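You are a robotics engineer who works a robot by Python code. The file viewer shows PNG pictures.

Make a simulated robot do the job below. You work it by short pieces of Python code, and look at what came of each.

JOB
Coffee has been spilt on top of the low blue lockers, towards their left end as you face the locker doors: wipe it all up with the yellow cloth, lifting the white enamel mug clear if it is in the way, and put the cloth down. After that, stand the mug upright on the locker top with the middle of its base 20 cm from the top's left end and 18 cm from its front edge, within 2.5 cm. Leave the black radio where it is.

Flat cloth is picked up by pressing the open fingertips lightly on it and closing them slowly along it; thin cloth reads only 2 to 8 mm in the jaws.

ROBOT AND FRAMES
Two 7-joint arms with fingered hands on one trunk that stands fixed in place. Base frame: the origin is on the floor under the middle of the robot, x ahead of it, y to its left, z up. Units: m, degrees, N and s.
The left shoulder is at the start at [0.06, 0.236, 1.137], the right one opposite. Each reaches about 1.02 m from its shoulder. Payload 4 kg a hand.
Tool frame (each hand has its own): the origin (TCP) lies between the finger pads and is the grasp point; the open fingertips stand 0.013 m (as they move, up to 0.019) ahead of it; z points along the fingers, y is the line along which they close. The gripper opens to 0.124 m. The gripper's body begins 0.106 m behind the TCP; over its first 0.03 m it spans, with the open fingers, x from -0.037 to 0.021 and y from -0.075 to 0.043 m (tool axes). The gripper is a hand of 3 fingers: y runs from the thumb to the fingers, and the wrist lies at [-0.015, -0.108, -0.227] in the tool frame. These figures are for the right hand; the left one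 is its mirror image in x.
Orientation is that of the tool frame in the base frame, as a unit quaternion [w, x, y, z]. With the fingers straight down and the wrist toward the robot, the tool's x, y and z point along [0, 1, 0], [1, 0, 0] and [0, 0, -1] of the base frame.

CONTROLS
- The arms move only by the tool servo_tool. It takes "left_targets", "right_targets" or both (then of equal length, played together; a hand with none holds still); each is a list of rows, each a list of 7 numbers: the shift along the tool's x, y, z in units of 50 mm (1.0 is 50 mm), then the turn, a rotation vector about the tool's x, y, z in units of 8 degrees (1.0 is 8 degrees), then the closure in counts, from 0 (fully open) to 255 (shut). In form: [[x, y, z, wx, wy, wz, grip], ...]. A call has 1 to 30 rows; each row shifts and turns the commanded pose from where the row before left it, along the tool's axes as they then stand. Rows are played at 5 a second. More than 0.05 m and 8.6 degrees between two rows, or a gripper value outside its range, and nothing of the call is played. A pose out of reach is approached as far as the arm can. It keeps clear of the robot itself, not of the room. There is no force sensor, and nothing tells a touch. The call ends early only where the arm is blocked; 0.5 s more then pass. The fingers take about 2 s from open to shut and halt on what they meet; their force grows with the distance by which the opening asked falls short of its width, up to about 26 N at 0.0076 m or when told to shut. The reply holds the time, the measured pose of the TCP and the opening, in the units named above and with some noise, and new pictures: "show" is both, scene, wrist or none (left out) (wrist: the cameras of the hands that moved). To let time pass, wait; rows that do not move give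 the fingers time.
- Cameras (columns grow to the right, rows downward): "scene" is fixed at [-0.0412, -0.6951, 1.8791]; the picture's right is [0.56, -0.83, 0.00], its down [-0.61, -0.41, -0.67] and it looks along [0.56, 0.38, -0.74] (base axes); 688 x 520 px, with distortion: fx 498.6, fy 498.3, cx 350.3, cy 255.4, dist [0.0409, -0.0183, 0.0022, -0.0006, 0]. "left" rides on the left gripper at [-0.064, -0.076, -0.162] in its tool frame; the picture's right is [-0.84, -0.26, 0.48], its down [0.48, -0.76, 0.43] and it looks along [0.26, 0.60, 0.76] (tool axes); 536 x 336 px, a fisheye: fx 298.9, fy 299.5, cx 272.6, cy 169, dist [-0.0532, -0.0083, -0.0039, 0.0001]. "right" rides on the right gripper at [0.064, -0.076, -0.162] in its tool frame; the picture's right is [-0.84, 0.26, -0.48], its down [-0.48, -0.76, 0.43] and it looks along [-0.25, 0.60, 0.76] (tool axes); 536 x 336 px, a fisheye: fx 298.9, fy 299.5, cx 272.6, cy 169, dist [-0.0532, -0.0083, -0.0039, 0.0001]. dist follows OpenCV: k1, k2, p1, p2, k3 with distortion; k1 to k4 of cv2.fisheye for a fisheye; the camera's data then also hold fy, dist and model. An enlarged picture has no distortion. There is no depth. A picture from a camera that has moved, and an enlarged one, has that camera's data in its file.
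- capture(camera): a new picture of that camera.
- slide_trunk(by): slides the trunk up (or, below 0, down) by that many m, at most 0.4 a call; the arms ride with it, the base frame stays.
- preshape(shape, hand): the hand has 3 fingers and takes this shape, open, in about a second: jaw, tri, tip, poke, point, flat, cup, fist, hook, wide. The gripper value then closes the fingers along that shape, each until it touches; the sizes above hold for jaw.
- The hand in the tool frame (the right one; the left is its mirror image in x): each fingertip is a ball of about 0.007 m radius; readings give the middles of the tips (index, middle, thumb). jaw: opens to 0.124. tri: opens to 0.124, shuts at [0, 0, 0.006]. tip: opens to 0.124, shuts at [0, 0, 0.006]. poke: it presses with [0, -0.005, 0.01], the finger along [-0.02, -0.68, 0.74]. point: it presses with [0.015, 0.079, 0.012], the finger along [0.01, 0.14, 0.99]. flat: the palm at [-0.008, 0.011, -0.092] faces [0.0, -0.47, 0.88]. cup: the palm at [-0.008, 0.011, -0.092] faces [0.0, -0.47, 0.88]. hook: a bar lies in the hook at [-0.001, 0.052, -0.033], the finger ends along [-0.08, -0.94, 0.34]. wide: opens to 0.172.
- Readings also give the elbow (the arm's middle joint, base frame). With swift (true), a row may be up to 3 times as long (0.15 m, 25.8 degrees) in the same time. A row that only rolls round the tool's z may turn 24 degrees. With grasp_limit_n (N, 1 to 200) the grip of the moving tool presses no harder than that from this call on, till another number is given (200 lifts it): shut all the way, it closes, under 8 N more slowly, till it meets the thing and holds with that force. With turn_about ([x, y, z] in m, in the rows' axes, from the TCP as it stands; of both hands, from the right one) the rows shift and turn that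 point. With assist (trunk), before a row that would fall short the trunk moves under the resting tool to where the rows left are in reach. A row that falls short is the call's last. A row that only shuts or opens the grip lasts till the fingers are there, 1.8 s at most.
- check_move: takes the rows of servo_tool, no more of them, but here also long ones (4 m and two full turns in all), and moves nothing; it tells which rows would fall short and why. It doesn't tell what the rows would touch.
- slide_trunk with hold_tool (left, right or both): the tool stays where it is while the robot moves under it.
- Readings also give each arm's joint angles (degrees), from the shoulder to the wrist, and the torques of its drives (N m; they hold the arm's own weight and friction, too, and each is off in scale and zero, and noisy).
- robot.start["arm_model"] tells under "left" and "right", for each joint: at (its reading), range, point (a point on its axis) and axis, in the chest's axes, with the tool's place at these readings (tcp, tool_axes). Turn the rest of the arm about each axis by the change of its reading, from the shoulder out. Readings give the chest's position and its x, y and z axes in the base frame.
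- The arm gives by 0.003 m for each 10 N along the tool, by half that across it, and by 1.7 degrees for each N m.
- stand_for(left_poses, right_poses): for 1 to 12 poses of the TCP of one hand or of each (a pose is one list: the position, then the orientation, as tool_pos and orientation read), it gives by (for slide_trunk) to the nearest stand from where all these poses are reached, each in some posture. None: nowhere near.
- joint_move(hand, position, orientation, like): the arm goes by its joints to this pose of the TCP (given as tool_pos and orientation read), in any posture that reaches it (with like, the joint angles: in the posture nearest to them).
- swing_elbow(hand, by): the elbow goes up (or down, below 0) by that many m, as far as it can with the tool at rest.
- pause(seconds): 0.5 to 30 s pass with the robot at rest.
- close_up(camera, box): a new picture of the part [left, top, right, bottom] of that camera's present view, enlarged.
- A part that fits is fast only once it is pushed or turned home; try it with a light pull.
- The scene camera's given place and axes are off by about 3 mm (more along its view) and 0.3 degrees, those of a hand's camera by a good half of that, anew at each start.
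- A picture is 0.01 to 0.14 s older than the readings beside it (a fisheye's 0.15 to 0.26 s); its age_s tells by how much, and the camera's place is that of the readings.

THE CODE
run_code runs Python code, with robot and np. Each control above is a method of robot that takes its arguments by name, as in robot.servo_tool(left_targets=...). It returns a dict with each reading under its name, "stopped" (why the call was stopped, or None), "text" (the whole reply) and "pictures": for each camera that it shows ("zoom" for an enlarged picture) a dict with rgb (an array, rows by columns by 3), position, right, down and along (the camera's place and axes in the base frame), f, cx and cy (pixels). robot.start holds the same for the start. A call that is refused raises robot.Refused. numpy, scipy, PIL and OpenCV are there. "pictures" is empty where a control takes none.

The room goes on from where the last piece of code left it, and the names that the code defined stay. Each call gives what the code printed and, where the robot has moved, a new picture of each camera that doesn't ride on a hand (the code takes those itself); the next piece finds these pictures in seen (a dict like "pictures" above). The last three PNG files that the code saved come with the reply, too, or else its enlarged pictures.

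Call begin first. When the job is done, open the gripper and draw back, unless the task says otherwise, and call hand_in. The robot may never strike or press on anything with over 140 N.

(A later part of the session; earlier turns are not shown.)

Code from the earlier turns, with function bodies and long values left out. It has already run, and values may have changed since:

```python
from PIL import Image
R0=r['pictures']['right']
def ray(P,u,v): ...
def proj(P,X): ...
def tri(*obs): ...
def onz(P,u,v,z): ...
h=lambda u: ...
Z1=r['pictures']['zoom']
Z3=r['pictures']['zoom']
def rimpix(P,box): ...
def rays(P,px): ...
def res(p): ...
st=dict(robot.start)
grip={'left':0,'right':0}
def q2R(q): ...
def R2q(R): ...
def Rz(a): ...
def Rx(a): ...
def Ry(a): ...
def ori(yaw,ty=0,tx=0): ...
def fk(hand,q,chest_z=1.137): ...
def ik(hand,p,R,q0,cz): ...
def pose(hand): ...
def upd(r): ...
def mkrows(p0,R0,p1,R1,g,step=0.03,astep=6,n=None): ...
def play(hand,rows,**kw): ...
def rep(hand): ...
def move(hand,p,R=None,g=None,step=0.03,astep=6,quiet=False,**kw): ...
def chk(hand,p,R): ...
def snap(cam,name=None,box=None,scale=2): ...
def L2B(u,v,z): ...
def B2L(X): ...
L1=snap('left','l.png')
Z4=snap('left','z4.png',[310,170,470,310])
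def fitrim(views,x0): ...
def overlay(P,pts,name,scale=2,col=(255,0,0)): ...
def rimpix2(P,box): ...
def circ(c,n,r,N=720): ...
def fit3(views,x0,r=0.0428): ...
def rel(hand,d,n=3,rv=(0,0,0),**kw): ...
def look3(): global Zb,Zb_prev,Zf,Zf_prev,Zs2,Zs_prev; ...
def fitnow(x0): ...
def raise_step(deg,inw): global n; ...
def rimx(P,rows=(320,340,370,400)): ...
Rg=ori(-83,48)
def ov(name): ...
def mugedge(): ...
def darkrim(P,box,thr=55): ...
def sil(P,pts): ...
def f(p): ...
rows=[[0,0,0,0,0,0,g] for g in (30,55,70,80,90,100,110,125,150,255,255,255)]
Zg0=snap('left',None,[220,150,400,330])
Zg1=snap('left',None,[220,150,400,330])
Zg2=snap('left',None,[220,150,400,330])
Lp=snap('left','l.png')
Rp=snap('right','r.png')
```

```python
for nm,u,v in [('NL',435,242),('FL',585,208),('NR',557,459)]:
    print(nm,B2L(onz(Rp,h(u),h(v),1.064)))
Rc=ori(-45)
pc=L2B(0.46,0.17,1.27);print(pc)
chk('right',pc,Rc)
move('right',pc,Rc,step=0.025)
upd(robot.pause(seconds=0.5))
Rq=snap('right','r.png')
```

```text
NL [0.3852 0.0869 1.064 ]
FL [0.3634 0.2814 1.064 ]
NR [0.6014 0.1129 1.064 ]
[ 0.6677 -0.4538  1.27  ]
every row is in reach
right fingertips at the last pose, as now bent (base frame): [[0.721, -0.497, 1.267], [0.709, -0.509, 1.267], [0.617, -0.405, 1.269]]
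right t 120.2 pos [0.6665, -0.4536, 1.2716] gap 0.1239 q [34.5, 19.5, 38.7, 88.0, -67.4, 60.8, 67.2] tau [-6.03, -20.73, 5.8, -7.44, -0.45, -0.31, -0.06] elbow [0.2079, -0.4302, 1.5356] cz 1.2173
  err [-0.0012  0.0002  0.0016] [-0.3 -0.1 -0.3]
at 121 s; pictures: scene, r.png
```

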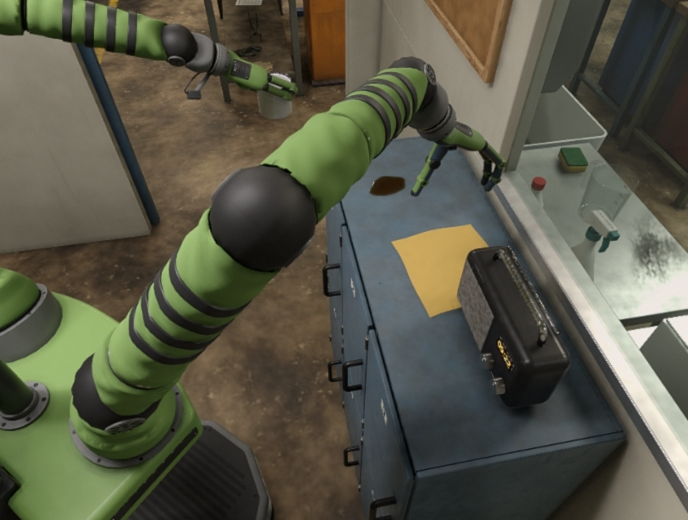

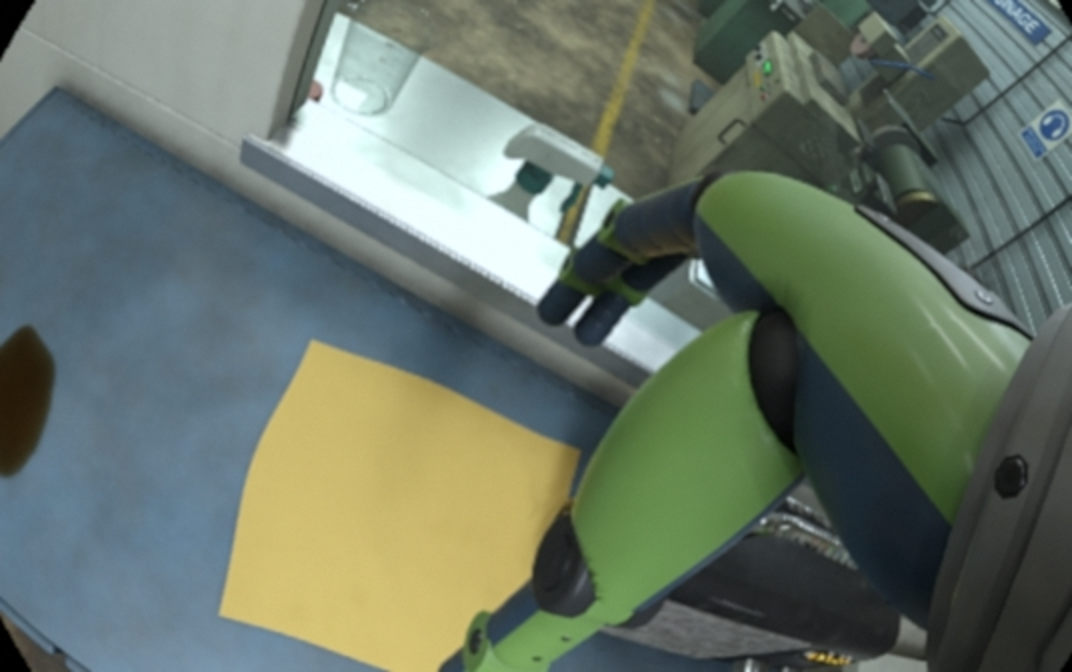

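```python
for nm,a,b,c_ in [('NL',(220,614),(435,242),(469,188)),('FL',(312,340),(585,208),(626,164))]:
    X,e=tri((Rq,h(a[0]),h(a[1])),(Rp,h(b[0]),h(b[1])),(R0,h(c_[0]),h(c_[1])));print(nm,B2L(X),e)
print('FRc',B2L(onz(Rq,h(580),h(450),1.064)))
X,e=tri((Rq,h(57),h(88)),(Rp,h(514),h(14)));print('BL',B2L(X),e)
X,e=tri((Rq,h(57),h(88)),(Lp,h(567),h(234)),(L1,h(612),h(207)));print('BL',B2L(X),e)
X,e=tri((Rp,h(278),h(2)),(Lp,h(762),h(338)),(Z4,209,351),(Z3,54,378));print('FL corner',B2L(X),e)
for z in (1.2,1.22,1.24): print('radio top left-front',B2L(onz(Z1,258,112,z)),'left-back',B2L(onz(Z1,335,98,z)))
print('radio grille left bottom',B2L(onz(Z1,232,205,1.085)))
Zsp=snap('scene','z.png',[330,140,450,230])
for u,v in [(0,0)]: pass
im=Zsp['rgb'].astype(int);m=(im[...,0]>im[...,2]+8)&(im.mean(2)<55);m[:,:200]=0
v,u=np.nonzero(m);P=np.array([B2L(onz(Zsp,a,b,1.068)) for a,b in zip(u[::20],v[::20])]);print('spill',P.min(0),P.max(0),P.mean(0))
```

```text
NL [0.3859 0.0869 1.0637] [0.0019, 0.0007, 0.0015]
FL [0.3632 0.2821 1.0635] [0.0012, 0.0002, 0.001]
FRc [0.5794 0.3076 1.064 ]
BL [0.0095 0.3497 1.0697] [0.0013, 0.0013]
BL [-0.0038  0.3579  1.0588] [0.0024, 0.0017, 0.0021]
FL corner [-0.0054  0.0021  1.0581] [0.0013, 0.0014, 0.0019, 0.002]
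radio top left-front [0.5556 0.1745 1.2   ] left-back [0.5523 0.246  1.2   ]
radio top left-front [0.5726 0.1647 1.22  ] left-back [0.5694 0.234  1.22  ]
radio top left-front [0.5896 0.1549 1.24  ] left-back [0.5865 0.2221 1.24  ]
radio grille left bottom [0.5658 0.1666 1.085 ]
spill [-0.015   0.0681  1.068 ] [0.2412 0.3321 1.068 ] [0.161  0.1301 1.068 ]
at 121 s; pictures: z.png
```

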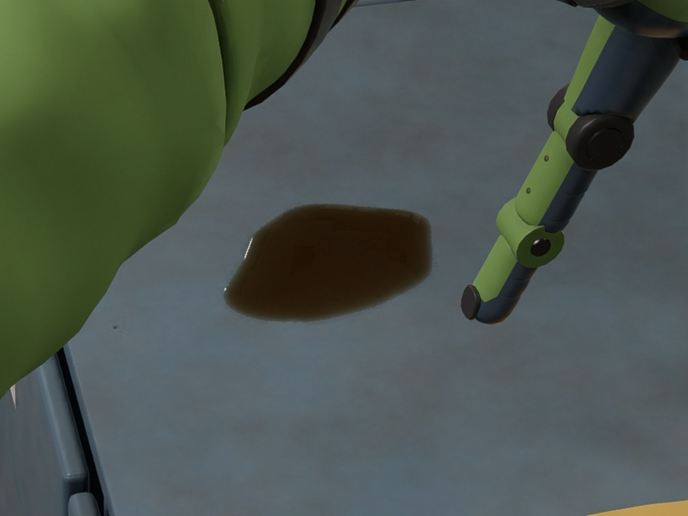

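```python
pc=L2B(0.472,0.195,1.10)
move('right',pc+[0,0,0.06],Rc,g=50,step=0.02)
move('right',pc,Rc,step=0.012)
print(st['right_fingertips'])
move('right',pc-[0,0,0.016],Rc,step=0.004)
def tipz(hand):
    p,R=pose(hand);return np.array([(p+R@np.array(t))[2]-0.007 for t in st[hand+'_fingertips']])
print(tipz('right'))
for i in range(4):
    play('right',[[0,0,0.001/0.05,0,0,0,grip['right']]]*2)
    print(st['right_tool_pos'],tipz('right'),st['right_fingertips'],st['right_joint torques'])
upd(robot.pause(seconds=0.5))
snap('right','r.png');snap('scene','z.png',[380,190,520,320]);
```

```text
right t 122.5 pos [0.6768, -0.4813, 1.1604] gap 0.0982 q [37.5, 25.7, 34.4, 93.9, -76.4, 50.9, 75.3] tau [-6.02, -21.5, 5.88, -6.86, -0.52, -0.34, 0.04] elbow [0.232, -0.4517, 1.5055] cz 1.2175
  err [-0.     -0.0013  0.0004] [0.2 0.4 0.3]
right t 124.3 pos [0.6783, -0.4778, 1.1007] gap 0.0981 q [36.3, 29.1, 30.3, 97.7, -84.3, 46.5, 84.5] tau [-6.08, -22.0, 5.77, -6.47, -0.52, -0.21, -0.04] elbow [0.2508, -0.4561, 1.4879] cz 1.2175
  err [0.0015 0.0022 0.0007] [ 0.1 -0.3  0.3]
[[0.0077, 0.0568, 0.0043], [-0.0091, 0.0572, 0.0047], [-0.0004, -0.0571, 0.0043]]
right t 125.6 pos [0.6778, -0.4804, 1.083] gap 0.0981 q [36.3, 30.2, 29.2, 98.2, -86.2, 45.7, 86.7] tau [-6.75, -22.56, 5.92, -6.11, -0.51, -0.2, 0.06] elbow [0.2583, -0.4624, 1.484] cz 1.2175
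  err [ 0.001  -0.0004 -0.001 ] [ 0.2 -0.2 -0.2]
[1.0717 1.0712 1.0717]
[0.6773, -0.4798, 1.0825] [1.0714 1.0709 1.0711] [[0.0077, 0.0568, 0.0043], [-0.0091, 0.0572, 0.0047], [-0.0004, -0.0571, 0.0043]] [-5.87, -22.8, 5.81, -6.03, -0.47, -0.19, -0.02]
[0.6771, -0.4804, 1.0785] [1.0672 1.0667 1.0672] [[0.0077, 0.0568, 0.0043], [-0.0091, 0.0572, 0.0047], [-0.0004, -0.0571, 0.0043]] [-7.11, -22.41, 5.68, -6.61, -0.53, -0.19, 0.02]
[0.6761, -0.4802, 1.0777] [1.0666 1.0661 1.0663] [[0.0077, 0.0568, 0.0043], [-0.0091, 0.0572, 0.0047], [-0.0004, -0.0571, 0.0043]] [-6.9, -22.1, 5.93, -6.57, -0.48, 0.0, -0.03]
[0.6763, -0.4805, 1.0756] [1.0645 1.064  1.0642] [[0.0077, 0.0568, 0.0043], [-0.0091, 0.0572, 0.0047], [-0.0004, -0.0571, 0.0043]] [-6.34, -22.62, 5.7, -6.09, -0.56, -0.22, 0.05]
at 129 s; pictures: scene, r.png, z.png
```

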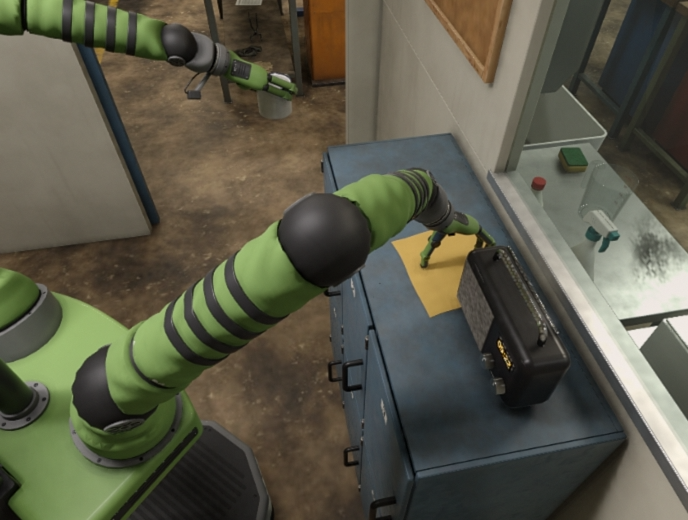

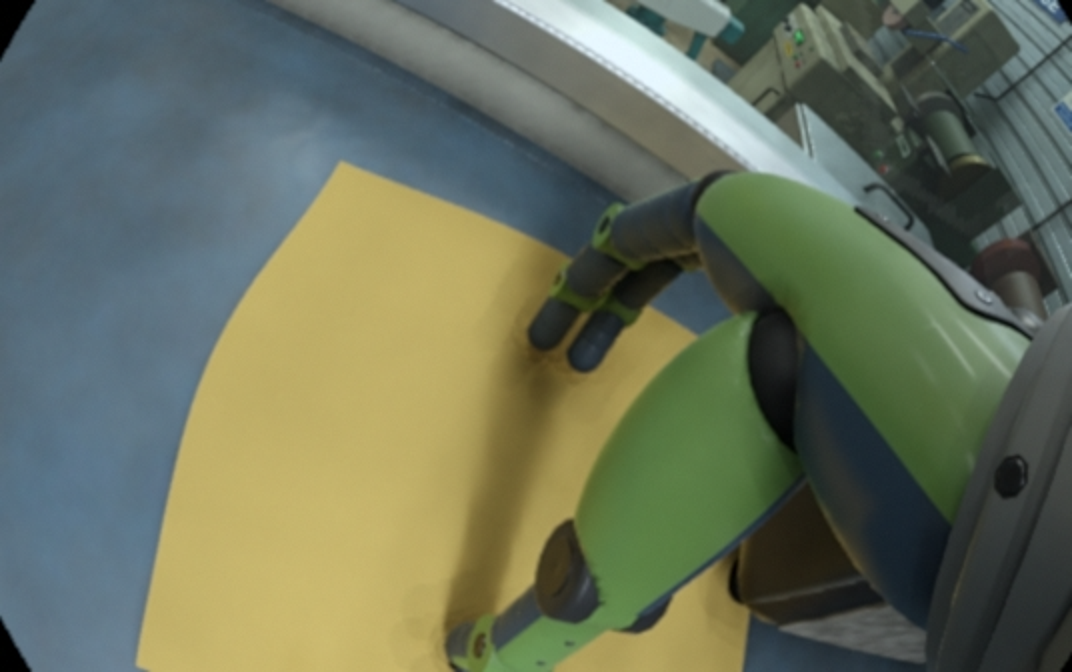

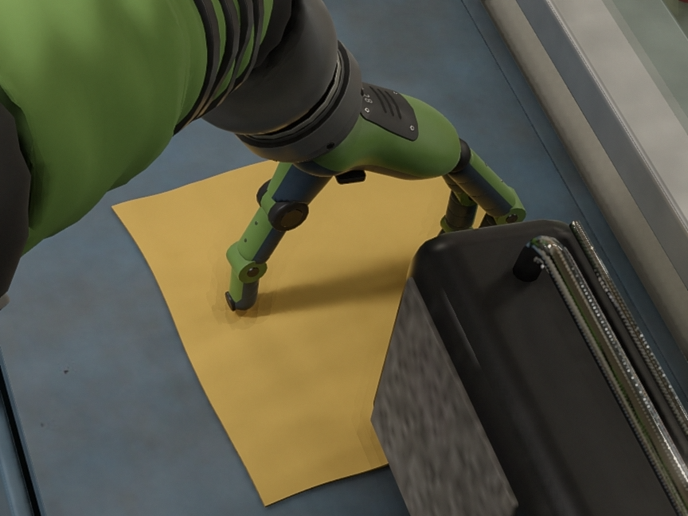

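```python
tips0=np.array(st['right_fingertips']);tau0=np.array(st['right_joint torques'])
for i in range(4):
    play('right',[[0,0,0.00075/0.05,0,0,0,grip['right']]]*2)
    dt=np.array(st['right_fingertips'])-tips0;dtau=np.array(st['right_joint torques'])-tau0
    print(st['right_tool_pos'],tipz('right'),dt.round(4).tolist(),dtau)
    if dtau[1]>2.0 or np.abs(dt).max()>0.003: break
```

```text
[0.6759, -0.4802, 1.0729] [1.0618 1.0613 1.0615] [[0.0, 0.0, 0.0], [0.0, 0.0, 0.0], [0.0, 0.0, 0.0]] [-0.13  0.88 -0.59  0.65 -0.02 -0.04 -0.04]
[0.676, -0.4803, 1.0726] [1.0616 1.0611 1.061 ] [[0.0, 0.0, 0.0], [0.0, 0.0, 0.0], [0.0, 0.0, 0.0]] [ 0.91  1.2  -1.37  1.    0.13  0.01 -0.01]
[0.6769, -0.4794, 1.0723] [1.0618 1.0618 1.0607] [[-0.0005, 0.0, -0.0004], [-0.0002, -0.0003, -0.0009], [0.0, 0.0, 0.0]] [ 0.4   2.95 -1.25  0.76  0.22  0.02 -0.02]
at 131 s; pictures: scene
```

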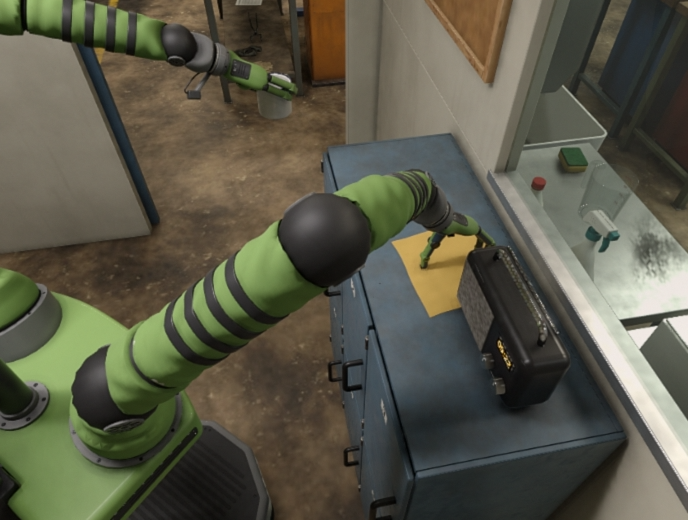

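```python
for gs in (np.linspace(58,120,9),np.linspace(128,190,9)):
    play('right',[[0,0,0,0,0,0,int(g)] for g in gs]);print(st['right_tool_pos'],st['right_finger_gap'],tipz('right'),st['right_fingertips'],np.array(st['right_joint torques'])-tau0)
grip['right']=190
upd(robot.pause(seconds=0.5))
snap('right','r.png');snap('scene','z.png',[380,190,520,320]);
```

```text
[0.6774, -0.4812, 1.0731] 0.0663 [1.0607 1.0605 1.0611] [[0.0081, 0.0387, 0.0053], [-0.0088, 0.0398, 0.0054], [0.0, -0.043, 0.0052]] [ 0.75  3.77 -2.3   2.04  0.41 -0.03 -0.06]
[0.6771, -0.4807, 1.0735] 0.0655 [1.0608 1.0609 1.0606] [[0.0077, 0.0403, 0.0057], [-0.0087, 0.0402, 0.0055], [0.0, -0.0417, 0.0059]] [ 1.48  3.65 -1.78  2.58  0.33 -0.02 -0.04]
at 183 s; pictures: scene, r.png, z.png
```

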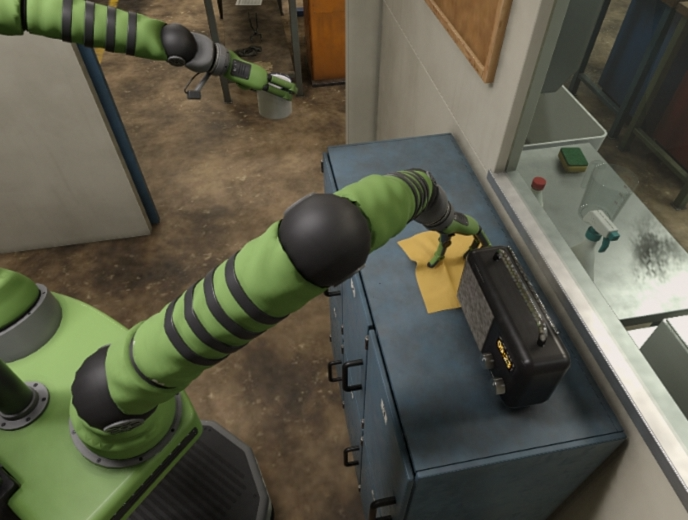

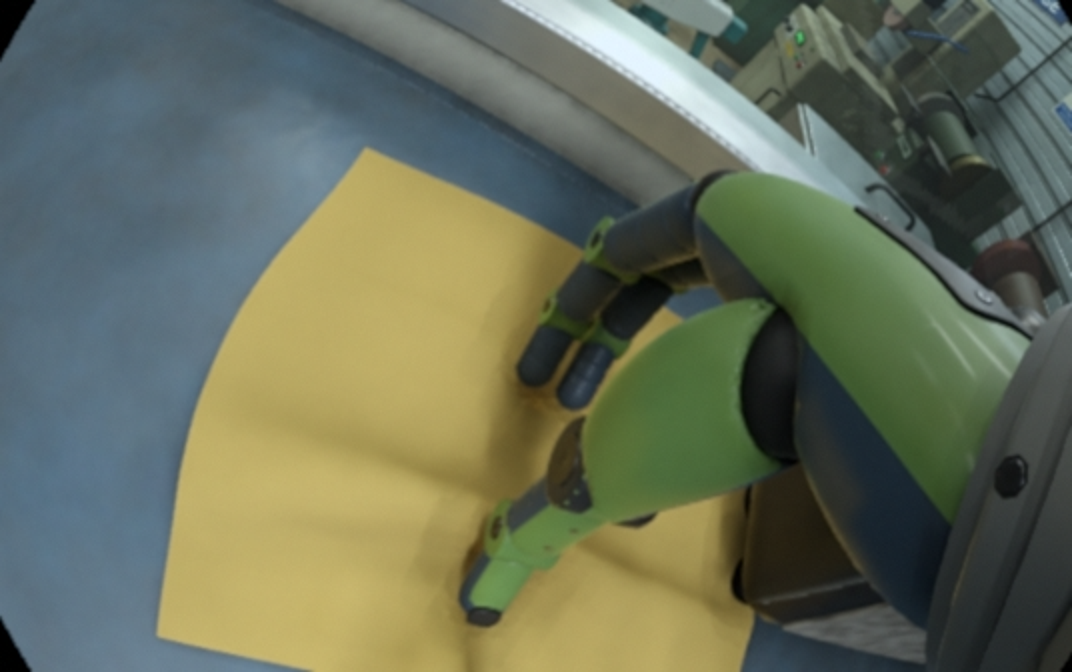

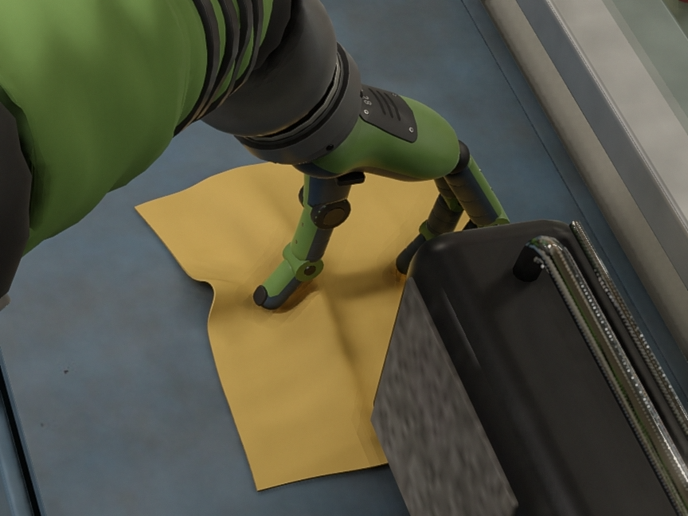

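```python
import time
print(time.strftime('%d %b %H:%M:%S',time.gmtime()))
for i in range(3):
    play('right',[[0,0,-0.0005/0.05,0,0,0,200]]*2);print(st['time_s'],st['right_tool_pos'],st['right_finger_gap'],tipz('right'),st['right_fingertips'],np.array(st['right_joint torques'])-tau0)
    if st['right_finger_gap']<0.055: break
grip['right']=200
upd(robot.pause(seconds=1));print(st['right_finger_gap'])
snap('right','r.png');snap('scene','z.png',[380,190,520,320]);
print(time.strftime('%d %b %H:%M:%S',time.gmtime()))
```

```text
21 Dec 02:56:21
188.0 [0.6766, -0.4809, 1.0733] 0.0655 [1.0606 1.0607 1.0604] [[0.0077, 0.0403, 0.0057], [-0.0087, 0.0402, 0.0055], [0.0, -0.0417, 0.0059]] [ 0.94  3.53 -2.    1.96  0.23 -0.01 -0.04]
188.6 [0.6763, -0.481, 1.0736] 0.0651 [1.0609 1.0611 1.0607] [[0.0077, 0.0403, 0.0057], [-0.0087, 0.0402, 0.0055], [0.0, -0.0417, 0.0059]] [ 0.97  2.23 -0.88  1.51  0.24 -0.03 -0.13]
189.2 [0.6755, -0.4811, 1.0742] 0.065 [1.0615 1.0616 1.0619] [[0.0077, 0.0403, 0.0057], [-0.0087, 0.0402, 0.0055], [0.0003, -0.0403, 0.0053]] [ 1.3   0.72 -0.64  0.9   0.06  0.04 -0.1 ]
0.066
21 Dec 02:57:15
at 192 s; pictures: scene, r.png, z.png
```

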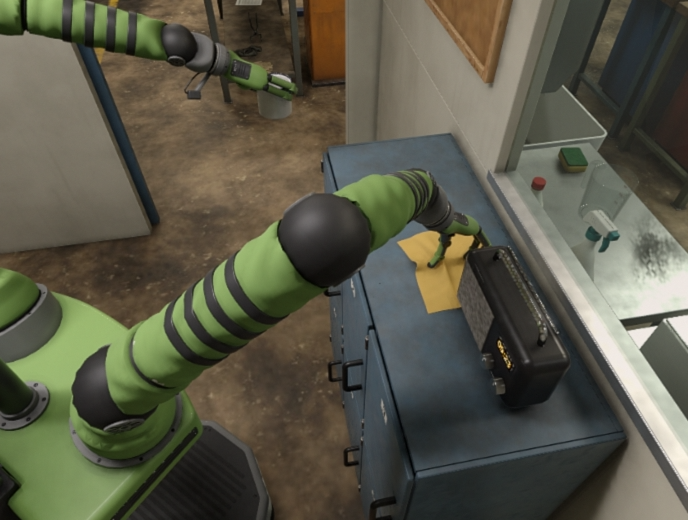

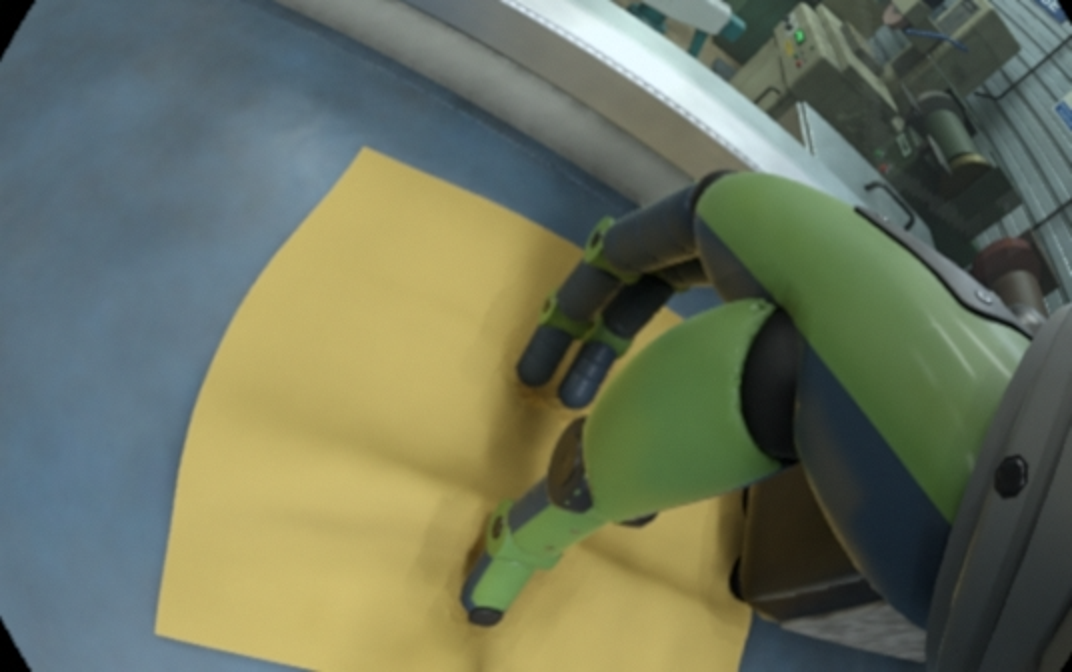

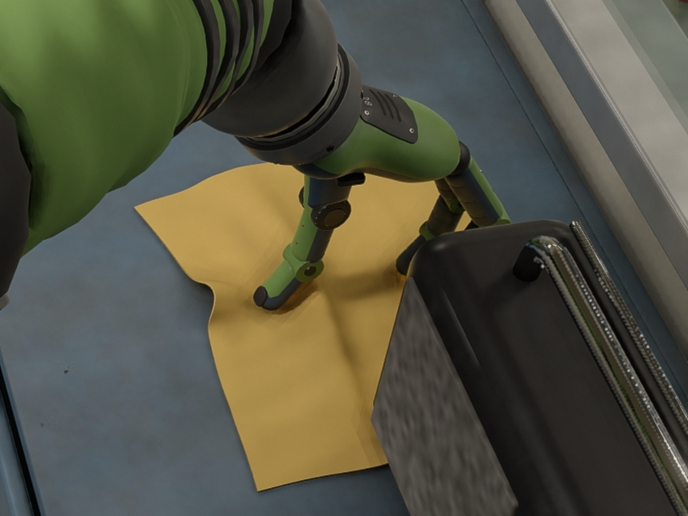

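```python
def pr(): print(st['time_s'],st['right_tool_pos'],st['right_finger_gap'],tipz('right'),st['right_fingertips'],np.array(st['right_joint torques'])-tau0)
play('right',[[0,0,0,0,0,0,105]]);pr()
play('right',[[0,0,0,0,0,0,130]]);pr()
play('right',[[0,0,0,0,0,0,160]]);pr()
grip['right']=160
snap('right','r.png');snap('scene','z.png',[380,190,520,320]);
```

```text
194.7 [0.6755, -0.4815, 1.0739] 0.0746 [1.0623 1.0628 1.0625] [[0.0077, 0.0438, 0.0046], [-0.0094, 0.0441, 0.004], [-0.0008, -0.0463, 0.0044]] [-0.09  0.26 -0.42  0.55 -0.09 -0.09 -0.02]
196.0 [0.6757, -0.4802, 1.0738] 0.0615 [1.0622 1.0619 1.06  ] [[0.0077, 0.0379, 0.0046], [-0.0091, 0.0366, 0.0048], [-0.0006, -0.0414, 0.0068]] [ 0.08  0.94 -0.57  0.72  0.   -0.09 -0.05]
201.4 [0.6755, -0.4798, 1.0741] 0.0603 [1.0618 1.0622 1.0613] [[0.0073, 0.038, 0.0053], [-0.0091, 0.0366, 0.0048], [-0.0006, -0.0387, 0.0058]] [ 0.35  1.47 -0.75  0.58  0.03  0.06 -0.07]
at 201 s; pictures: scene, r.png, z.png
```

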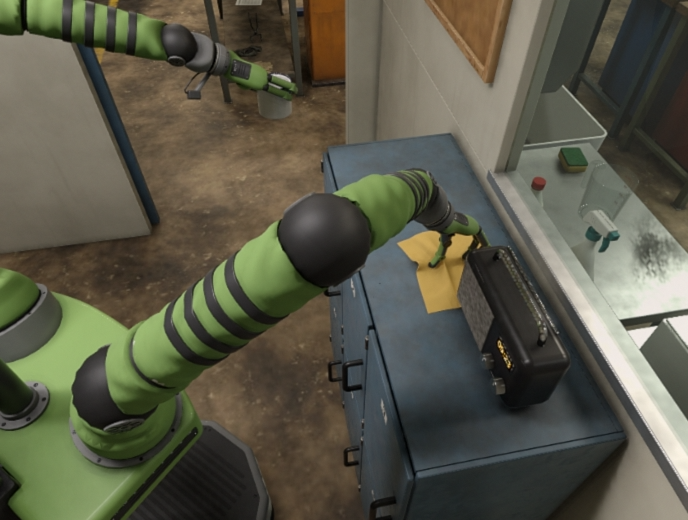

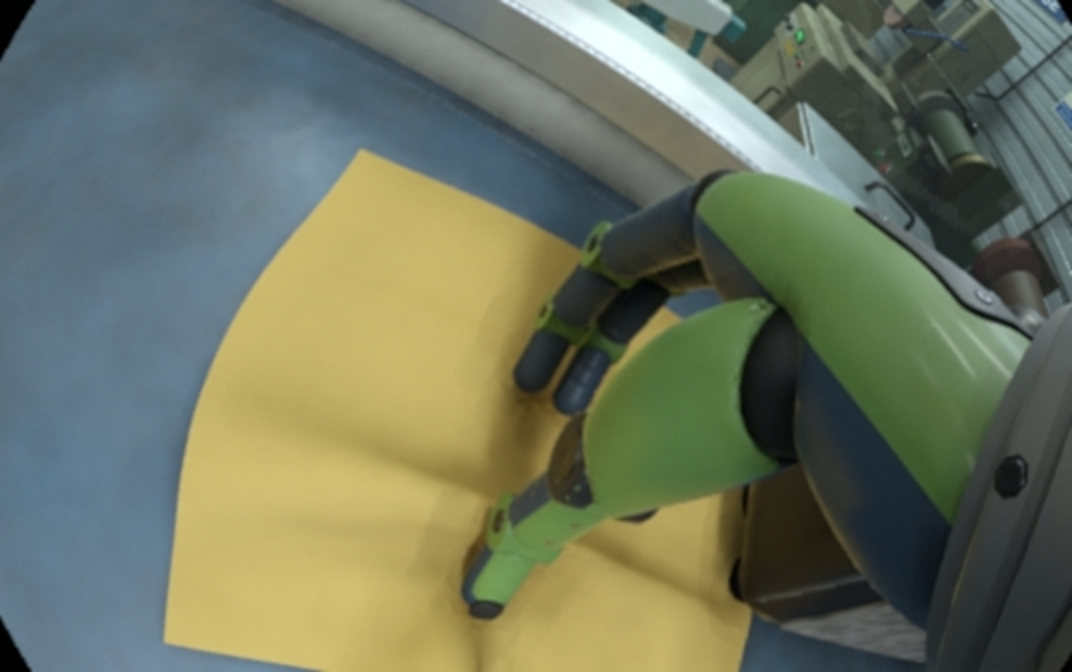

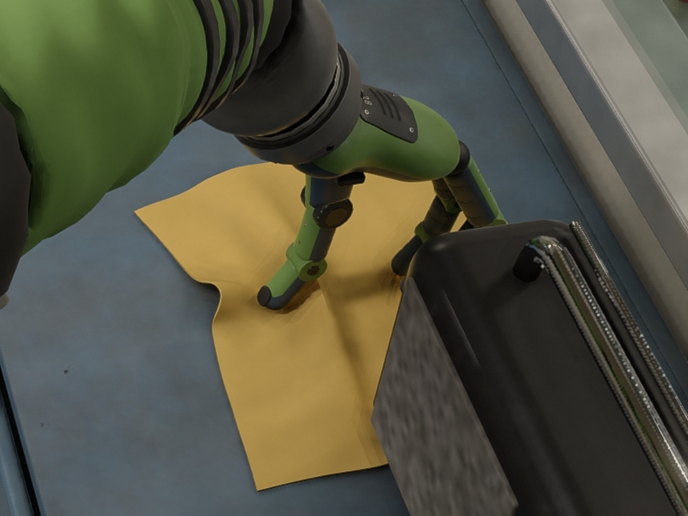

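```python
grip['right']=255
play('right',[[0,0,0,0,0,0,255]]);pr()
for i in range(3):
    if st['right_finger_gap']<0.02: break
    play('right',[[0,0,-0.0005/0.05,0,0,0,255]]*2+[[0,0,0,0,0,0,255]]*4);pr()
snap('right','r.png');snap('scene','z.png',[380,190,520,320]);
```

```text
206.6 [0.6754, -0.4799, 1.0741] 0.0603 [1.0618 1.0622 1.0613] [[0.0073, 0.038, 0.0053], [-0.0091, 0.0366, 0.0048], [-0.0006, -0.0387, 0.0058]] [ 0.49  1.17 -0.66  0.77  0.05  0.03 -0.06]
207.9 [0.6759, -0.4798, 1.0742] 0.0603 [1.0619 1.0623 1.0614] [[0.0073, 0.038, 0.0053], [-0.0091, 0.0366, 0.0048], [-0.0006, -0.0387, 0.0058]] [ 0.1   0.38 -0.52  0.43  0.03 -0.07  0.01]
209.2 [0.6752, -0.4789, 1.0756] 0.0603 [1.0633 1.0637 1.0628] [[0.0073, 0.038, 0.0053], [-0.0091, 0.0366, 0.0048], [-0.0006, -0.0387, 0.0058]] [-0.01  0.27 -0.24  0.13 -0.01 -0.01 -0.08]
210.5 [0.6772, -0.4796, 1.0761] 0.0602 [1.0638 1.0642 1.0633] [[0.0073, 0.038, 0.0053], [-0.0091, 0.0366, 0.0048], [-0.0006, -0.0387, 0.0058]] [ 0.28 -0.07 -0.03 -0.04 -0.02 -0.04  0.  ]
at 212 s; pictures: scene, r.png, z.png
```

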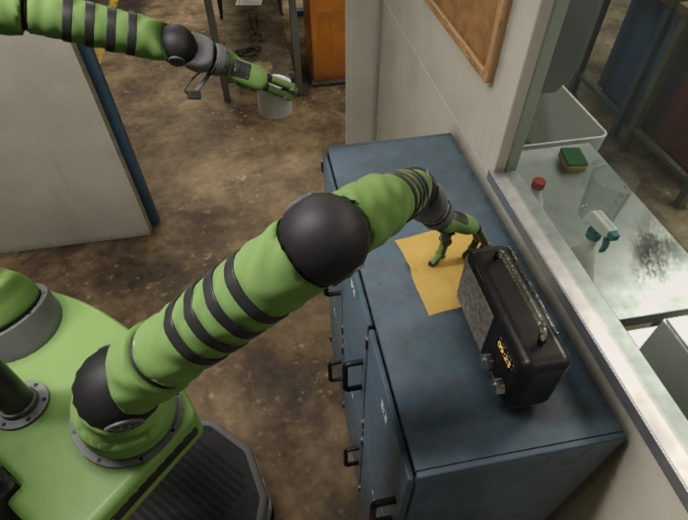

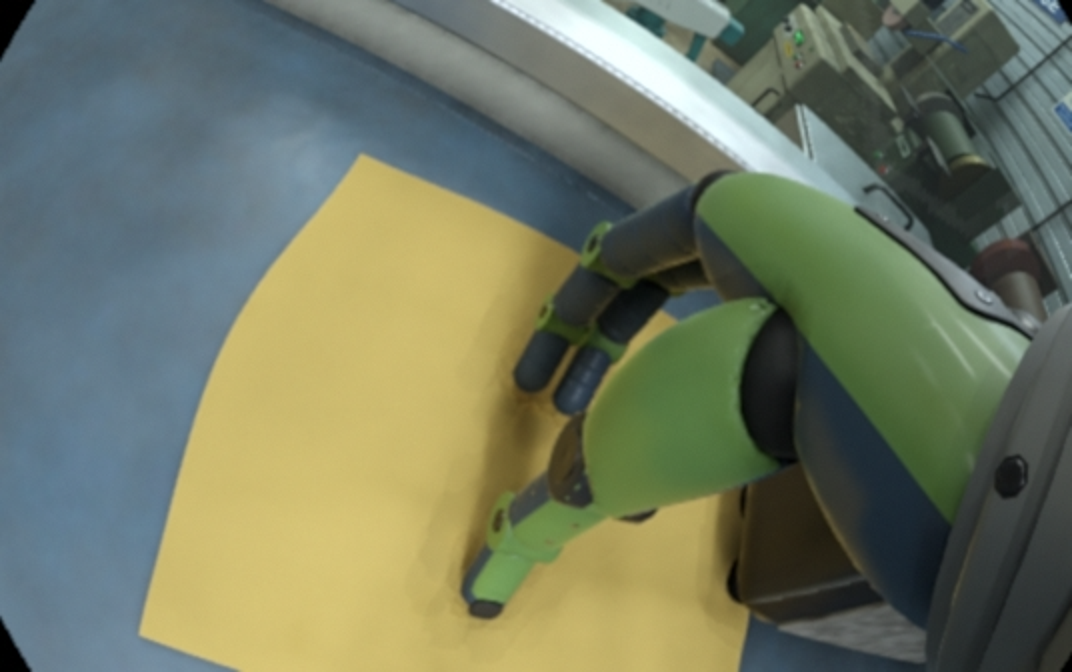

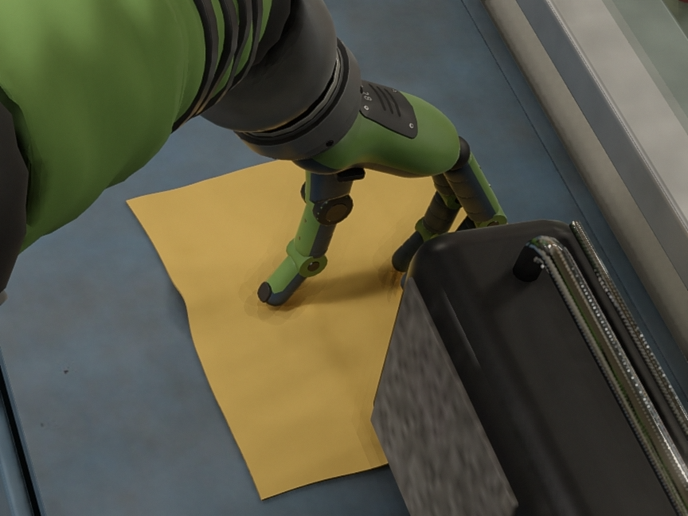

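```python
play('right',[[0,0,-0.002/0.05,0,0,0,255]]*2)
play('right',[[0,0,0,0,0,0,50]]);grip['right']=50;pr()
move('right',L2B(0.472,0.2,1.078),Rc,step=0.002,quiet=True);pr()
tau0=np.array(st['right_joint torques'])
for i in range(7):
    play('right',[[0,0,0.0006/0.05,0,0,0,50]]*2);pr()
    if (np.array(st['right_joint torques'])-tau0)[1]>1.3 and st['right_tool_pos'][2]<1.0742: break
```

```text
216.5 [0.6749, -0.4811, 1.0805] 0.0982 [1.0688 1.0678 1.0702] [[0.0078, 0.0571, 0.0047], [-0.0089, 0.057, 0.0056], [-0.0002, -0.0583, 0.0033]] [ 0.2   0.25  0.15 -0.06 -0.04 -0.07 -0.04]
217.7 [0.6839, -0.4832, 1.0771] 0.0983 [1.0652 1.0643 1.067 ] [[0.0078, 0.0571, 0.0047], [-0.0089, 0.057, 0.0056], [-0.0002, -0.0583, 0.0033]] [-0.56  0.51 -0.02 -0.4  -0.02 -0.12 -0.02]
218.5 [0.6807, -0.4829, 1.0757] 0.0983 [1.0638 1.0629 1.0656] [[0.0078, 0.0571, 0.0047], [-0.0089, 0.057, 0.0056], [-0.0002, -0.0583, 0.0033]] [-0.07 -0.29 -0.35  0.5  -0.09 -0.02  0.04]
219.0 [0.6807, -0.4828, 1.0755] 0.0983 [1.0636 1.0627 1.0654] [[0.0078, 0.0571, 0.0047], [-0.0089, 0.057, 0.0056], [-0.0002, -0.0583, 0.0033]] [ 0.31 -0.72  0.14  0.42 -0.03  0.05 -0.02]
220.1 [0.6813, -0.4825, 1.0737] 0.0983 [1.0618 1.0609 1.0636] [[0.0078, 0.0571, 0.0047], [-0.0089, 0.057, 0.0056], [-0.0002, -0.0583, 0.0033]] [ 0.18 -0.09 -0.09  0.25  0.02  0.16 -0.02]
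221.0 [0.6814, -0.4832, 1.0721] 0.0984 [1.0603 1.0613 1.0619] [[0.0078, 0.0571, 0.0047], [-0.0092, 0.0571, 0.0037], [-0.0002, -0.0583, 0.0033]] [ 1.   -0.12 -0.58  1.21 -0.01  0.09  0.01]
221.6 [0.6815, -0.4829, 1.0721] 0.0999 [1.0605 1.0599 1.0617] [[0.0078, 0.0571, 0.0047], [-0.009, 0.058, 0.0054], [-0.0002, -0.0583, 0.0033]] [ 0.47  2.06 -0.6   1.68  0.3   0.02  0.02]
at 222 s; pictures: scene
```

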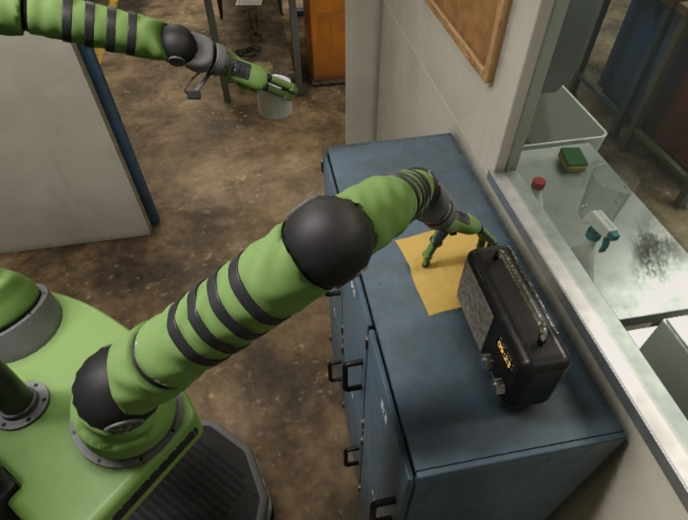

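```python
gs=np.linspace(50,255,19)[1:]
rows=[]
for i,g in enumerate(gs):
    if 2<=i<8: rows.append([0,0,-0.001/6/0.05,1.5/6/8,0,0,int(g)])
    else: rows.append([0.002*(-1)**i,0,0,0,0,0.01*(-1)**i,int(g)])
play('right',rows);grip['right']=255;pr()
upd(robot.pause(seconds=1));pr()
snap('right','r.png');snap('scene','z.png',[380,190,520,320]);
```

```text
225.6 [0.6816, -0.4829, 1.0748] 0.0036 [1.0642 1.0635 1.0604] [[0.0058, 0.0077, 0.0034], [-0.0086, 0.0104, 0.0041], [-0.002, -0.0045, 0.0075]] [ 1.33  1.48 -0.99  1.61  0.23  0.21 -0.09]
226.7 [0.6816, -0.4829, 1.0748] 0.0036 [1.0642 1.0635 1.0604] [[0.0058, 0.0077, 0.0034], [-0.0086, 0.0104, 0.0041], [-0.0023, -0.0044, 0.0075]] [ 1.48  1.34 -0.88  1.37  0.26  0.19 -0.07]
at 227 s; pictures: scene, r.png, z.png
```

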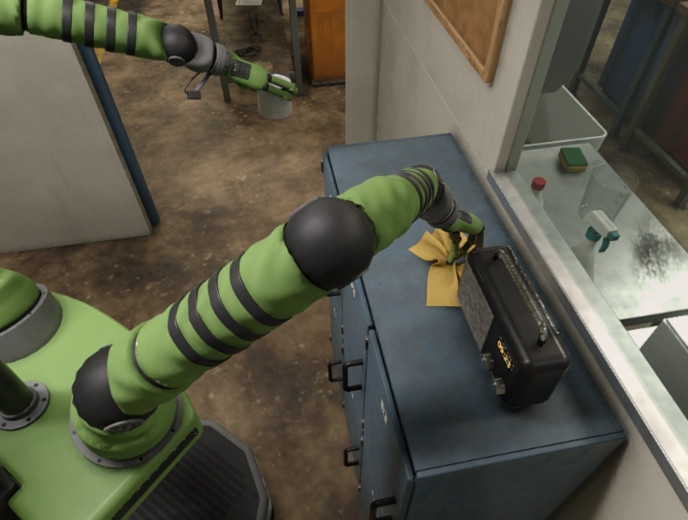

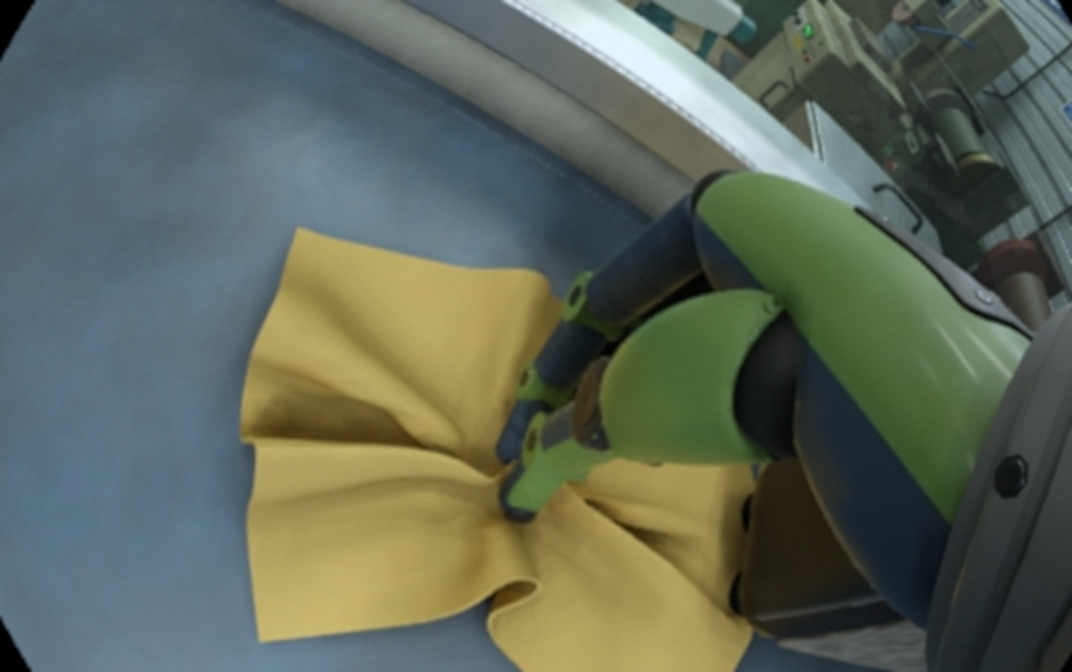

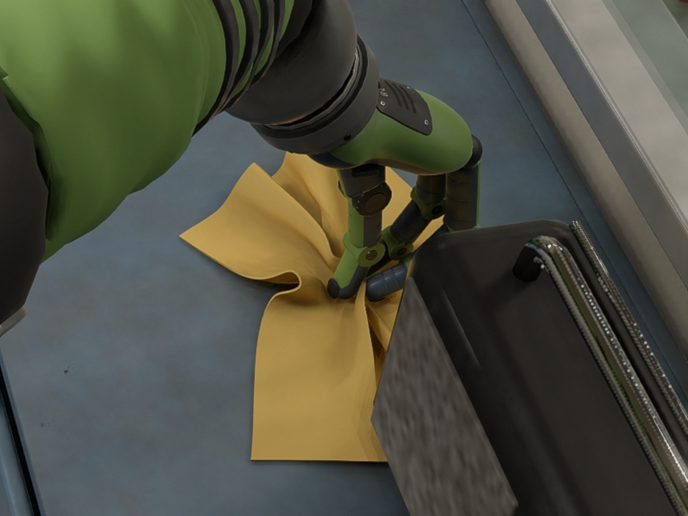

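```python
Rw=pose('right')[1]
move('right',L2B(0.465,0.2,1.09),Rc,step=0.005)
move('right',L2B(0.40,0.17,1.13),Rc,step=0.012)
upd(robot.pause(seconds=0.5));pr()
snap('right','r.png');snap('scene','z.png',[340,150,520,310]);
```

```text
right t 228.0 pos [0.6846, -0.4798, 1.0875] gap 0.0035 q [35.5, 31.3, 29.7, 95.6, -84.4, 47.5, 84.0] tau [-8.72, -22.87, 7.94, -6.87, -0.4, -0.72, 0.11] elbow [0.2645, -0.4613, 1.4787] cz 1.2155
  err [-0.0007 -0.0012 -0.0025] [ 0.1  0.7 -0.2]
right t 230.6 pos [0.7111, -0.4098, 1.1302] gap 0.0035 q [28.4, 31.9, 32.3, 93.0, -82.5, 55.3, 86.0] tau [-6.82, -22.74, 6.74, -6.69, -0.48, -0.03, 0.01] elbow [0.2787, -0.4333, 1.4842] cz 1.2158
  err [0.0008 0.0017 0.0002] [-0.2 -0.3 -0.1]
231.2 [0.7111, -0.41, 1.13] 0.0035 [1.1197 1.119  1.1158] [[0.0058, 0.0077, 0.0034], [-0.0086, 0.0104, 0.0041], [-0.0029, -0.0045, 0.0072]] [ 0.01 -0.66  0.18  0.07 -0.09  0.03  0.  ]
at 231 s; pictures: scene, r.png, z.png
```

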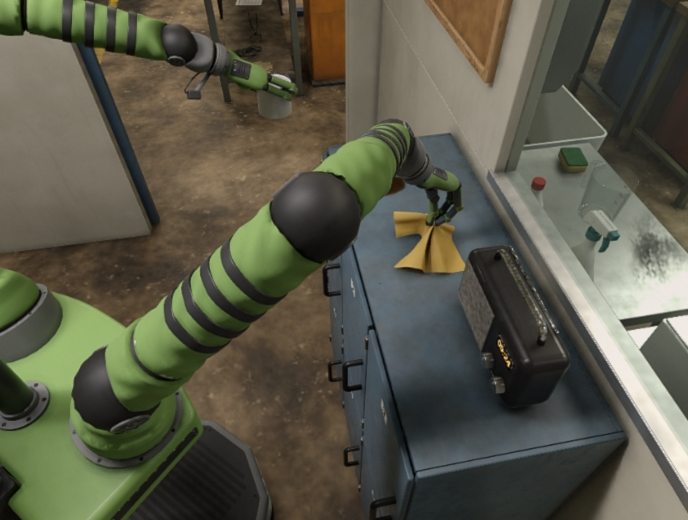

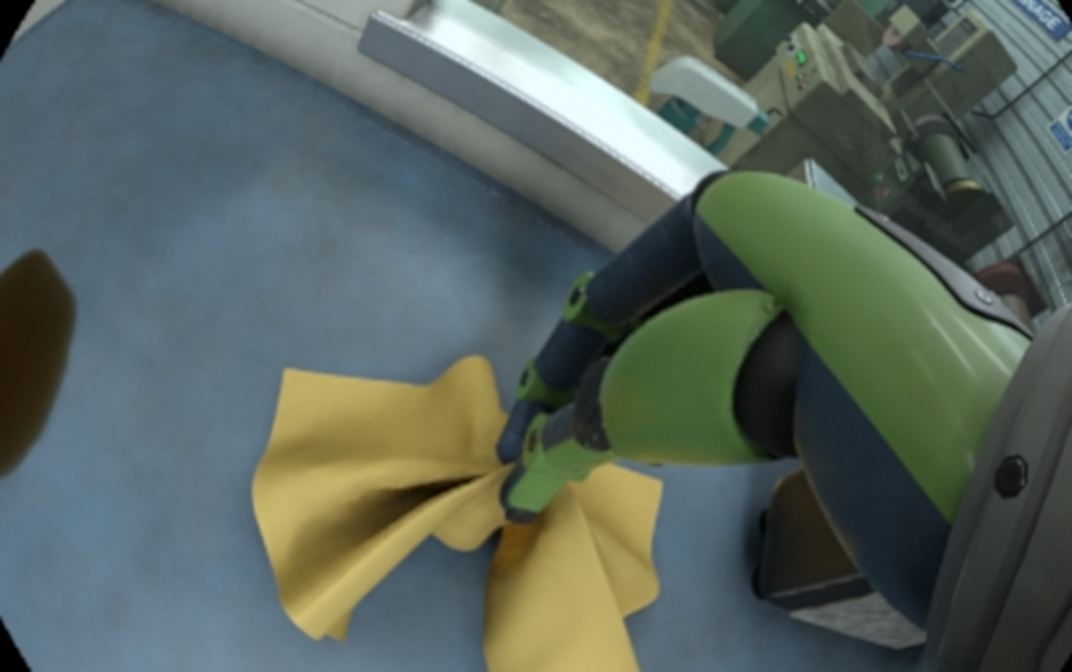

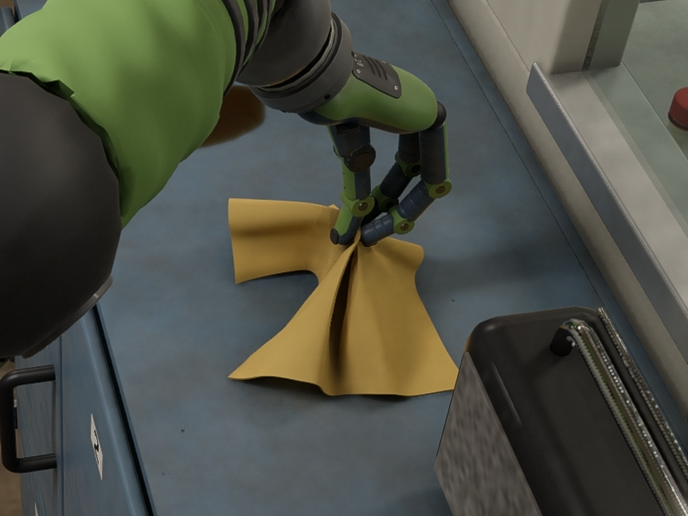

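```python
Rw=ori(-40)
move('right',L2B(0.36,0.15,1.17),Rc,step=0.015)
chk('right',L2B(0.198,0.125,1.17),Rw)
move('right',L2B(0.198,0.125,1.17),Rw,step=0.018)
snap('left','l0.png',[240,0,440,150])
move('right',L2B(0.198,0.125,1.085),Rw,step=0.008)
upd(robot.pause(seconds=1));pr()
snap('right','r.png');snap('left','l.png',[240,0,440,150]);
```

```text
right t 232.5 pos [0.7246, -0.3701, 1.1719] gap 0.0035 q [23.4, 32.2, 33.6, 88.4, -78.5, 61.2, 83.5] tau [-7.78, -22.8, 6.62, -6.99, -0.49, -0.06, 0.0] elbow [0.2866, -0.4157, 1.4884] cz 1.2158
  err [ 0.0001 -0.001   0.0019] [ 0.3 -0.1 -0.2]
every row is in reach
right fingertips at the last pose, as now bent (base frame): [[0.831, -0.237, 1.165], [0.823, -0.249, 1.164], [0.815, -0.235, 1.161]]
right t 235.7 pos [0.8227, -0.2365, 1.1689] gap 0.0035 q [7.5, 50.3, 34.2, 64.7, -82.2, 70.5, 77.9] tau [-9.27, -26.76, 6.07, -5.72, -0.72, -0.3, 0.09] elbow [0.3853, -0.3336, 1.4246] cz 1.218
  err [ 0.001   0.0007 -0.0011] [-0.3  0.   0.3]
right t 239.5 pos [0.8196, -0.2365, 1.0854] gap 0.0035 q [9.6, 53.9, 31.6, 70.4, -86.6, 65.2, 86.1] tau [-9.47, -26.26, 6.22, -5.48, -0.66, -0.2, 0.07] elbow [0.3971, -0.3398, 1.4004] cz 1.2175
  err [-0.0021  0.0007  0.0004] [-0.1 -0.  -0.1]
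240.6 [0.8196, -0.2363, 1.0855] 0.0035 [1.0751 1.0744 1.0713] [[0.0058, 0.0077, 0.0034], [-0.0086, 0.0104, 0.0041], [-0.0029, -0.0045, 0.0072]] [-2.15 -4.23  0.54  0.57 -0.14  0.07  0.  ]
at 241 s; pictures: scene, l0.png, r.png, l.png
```

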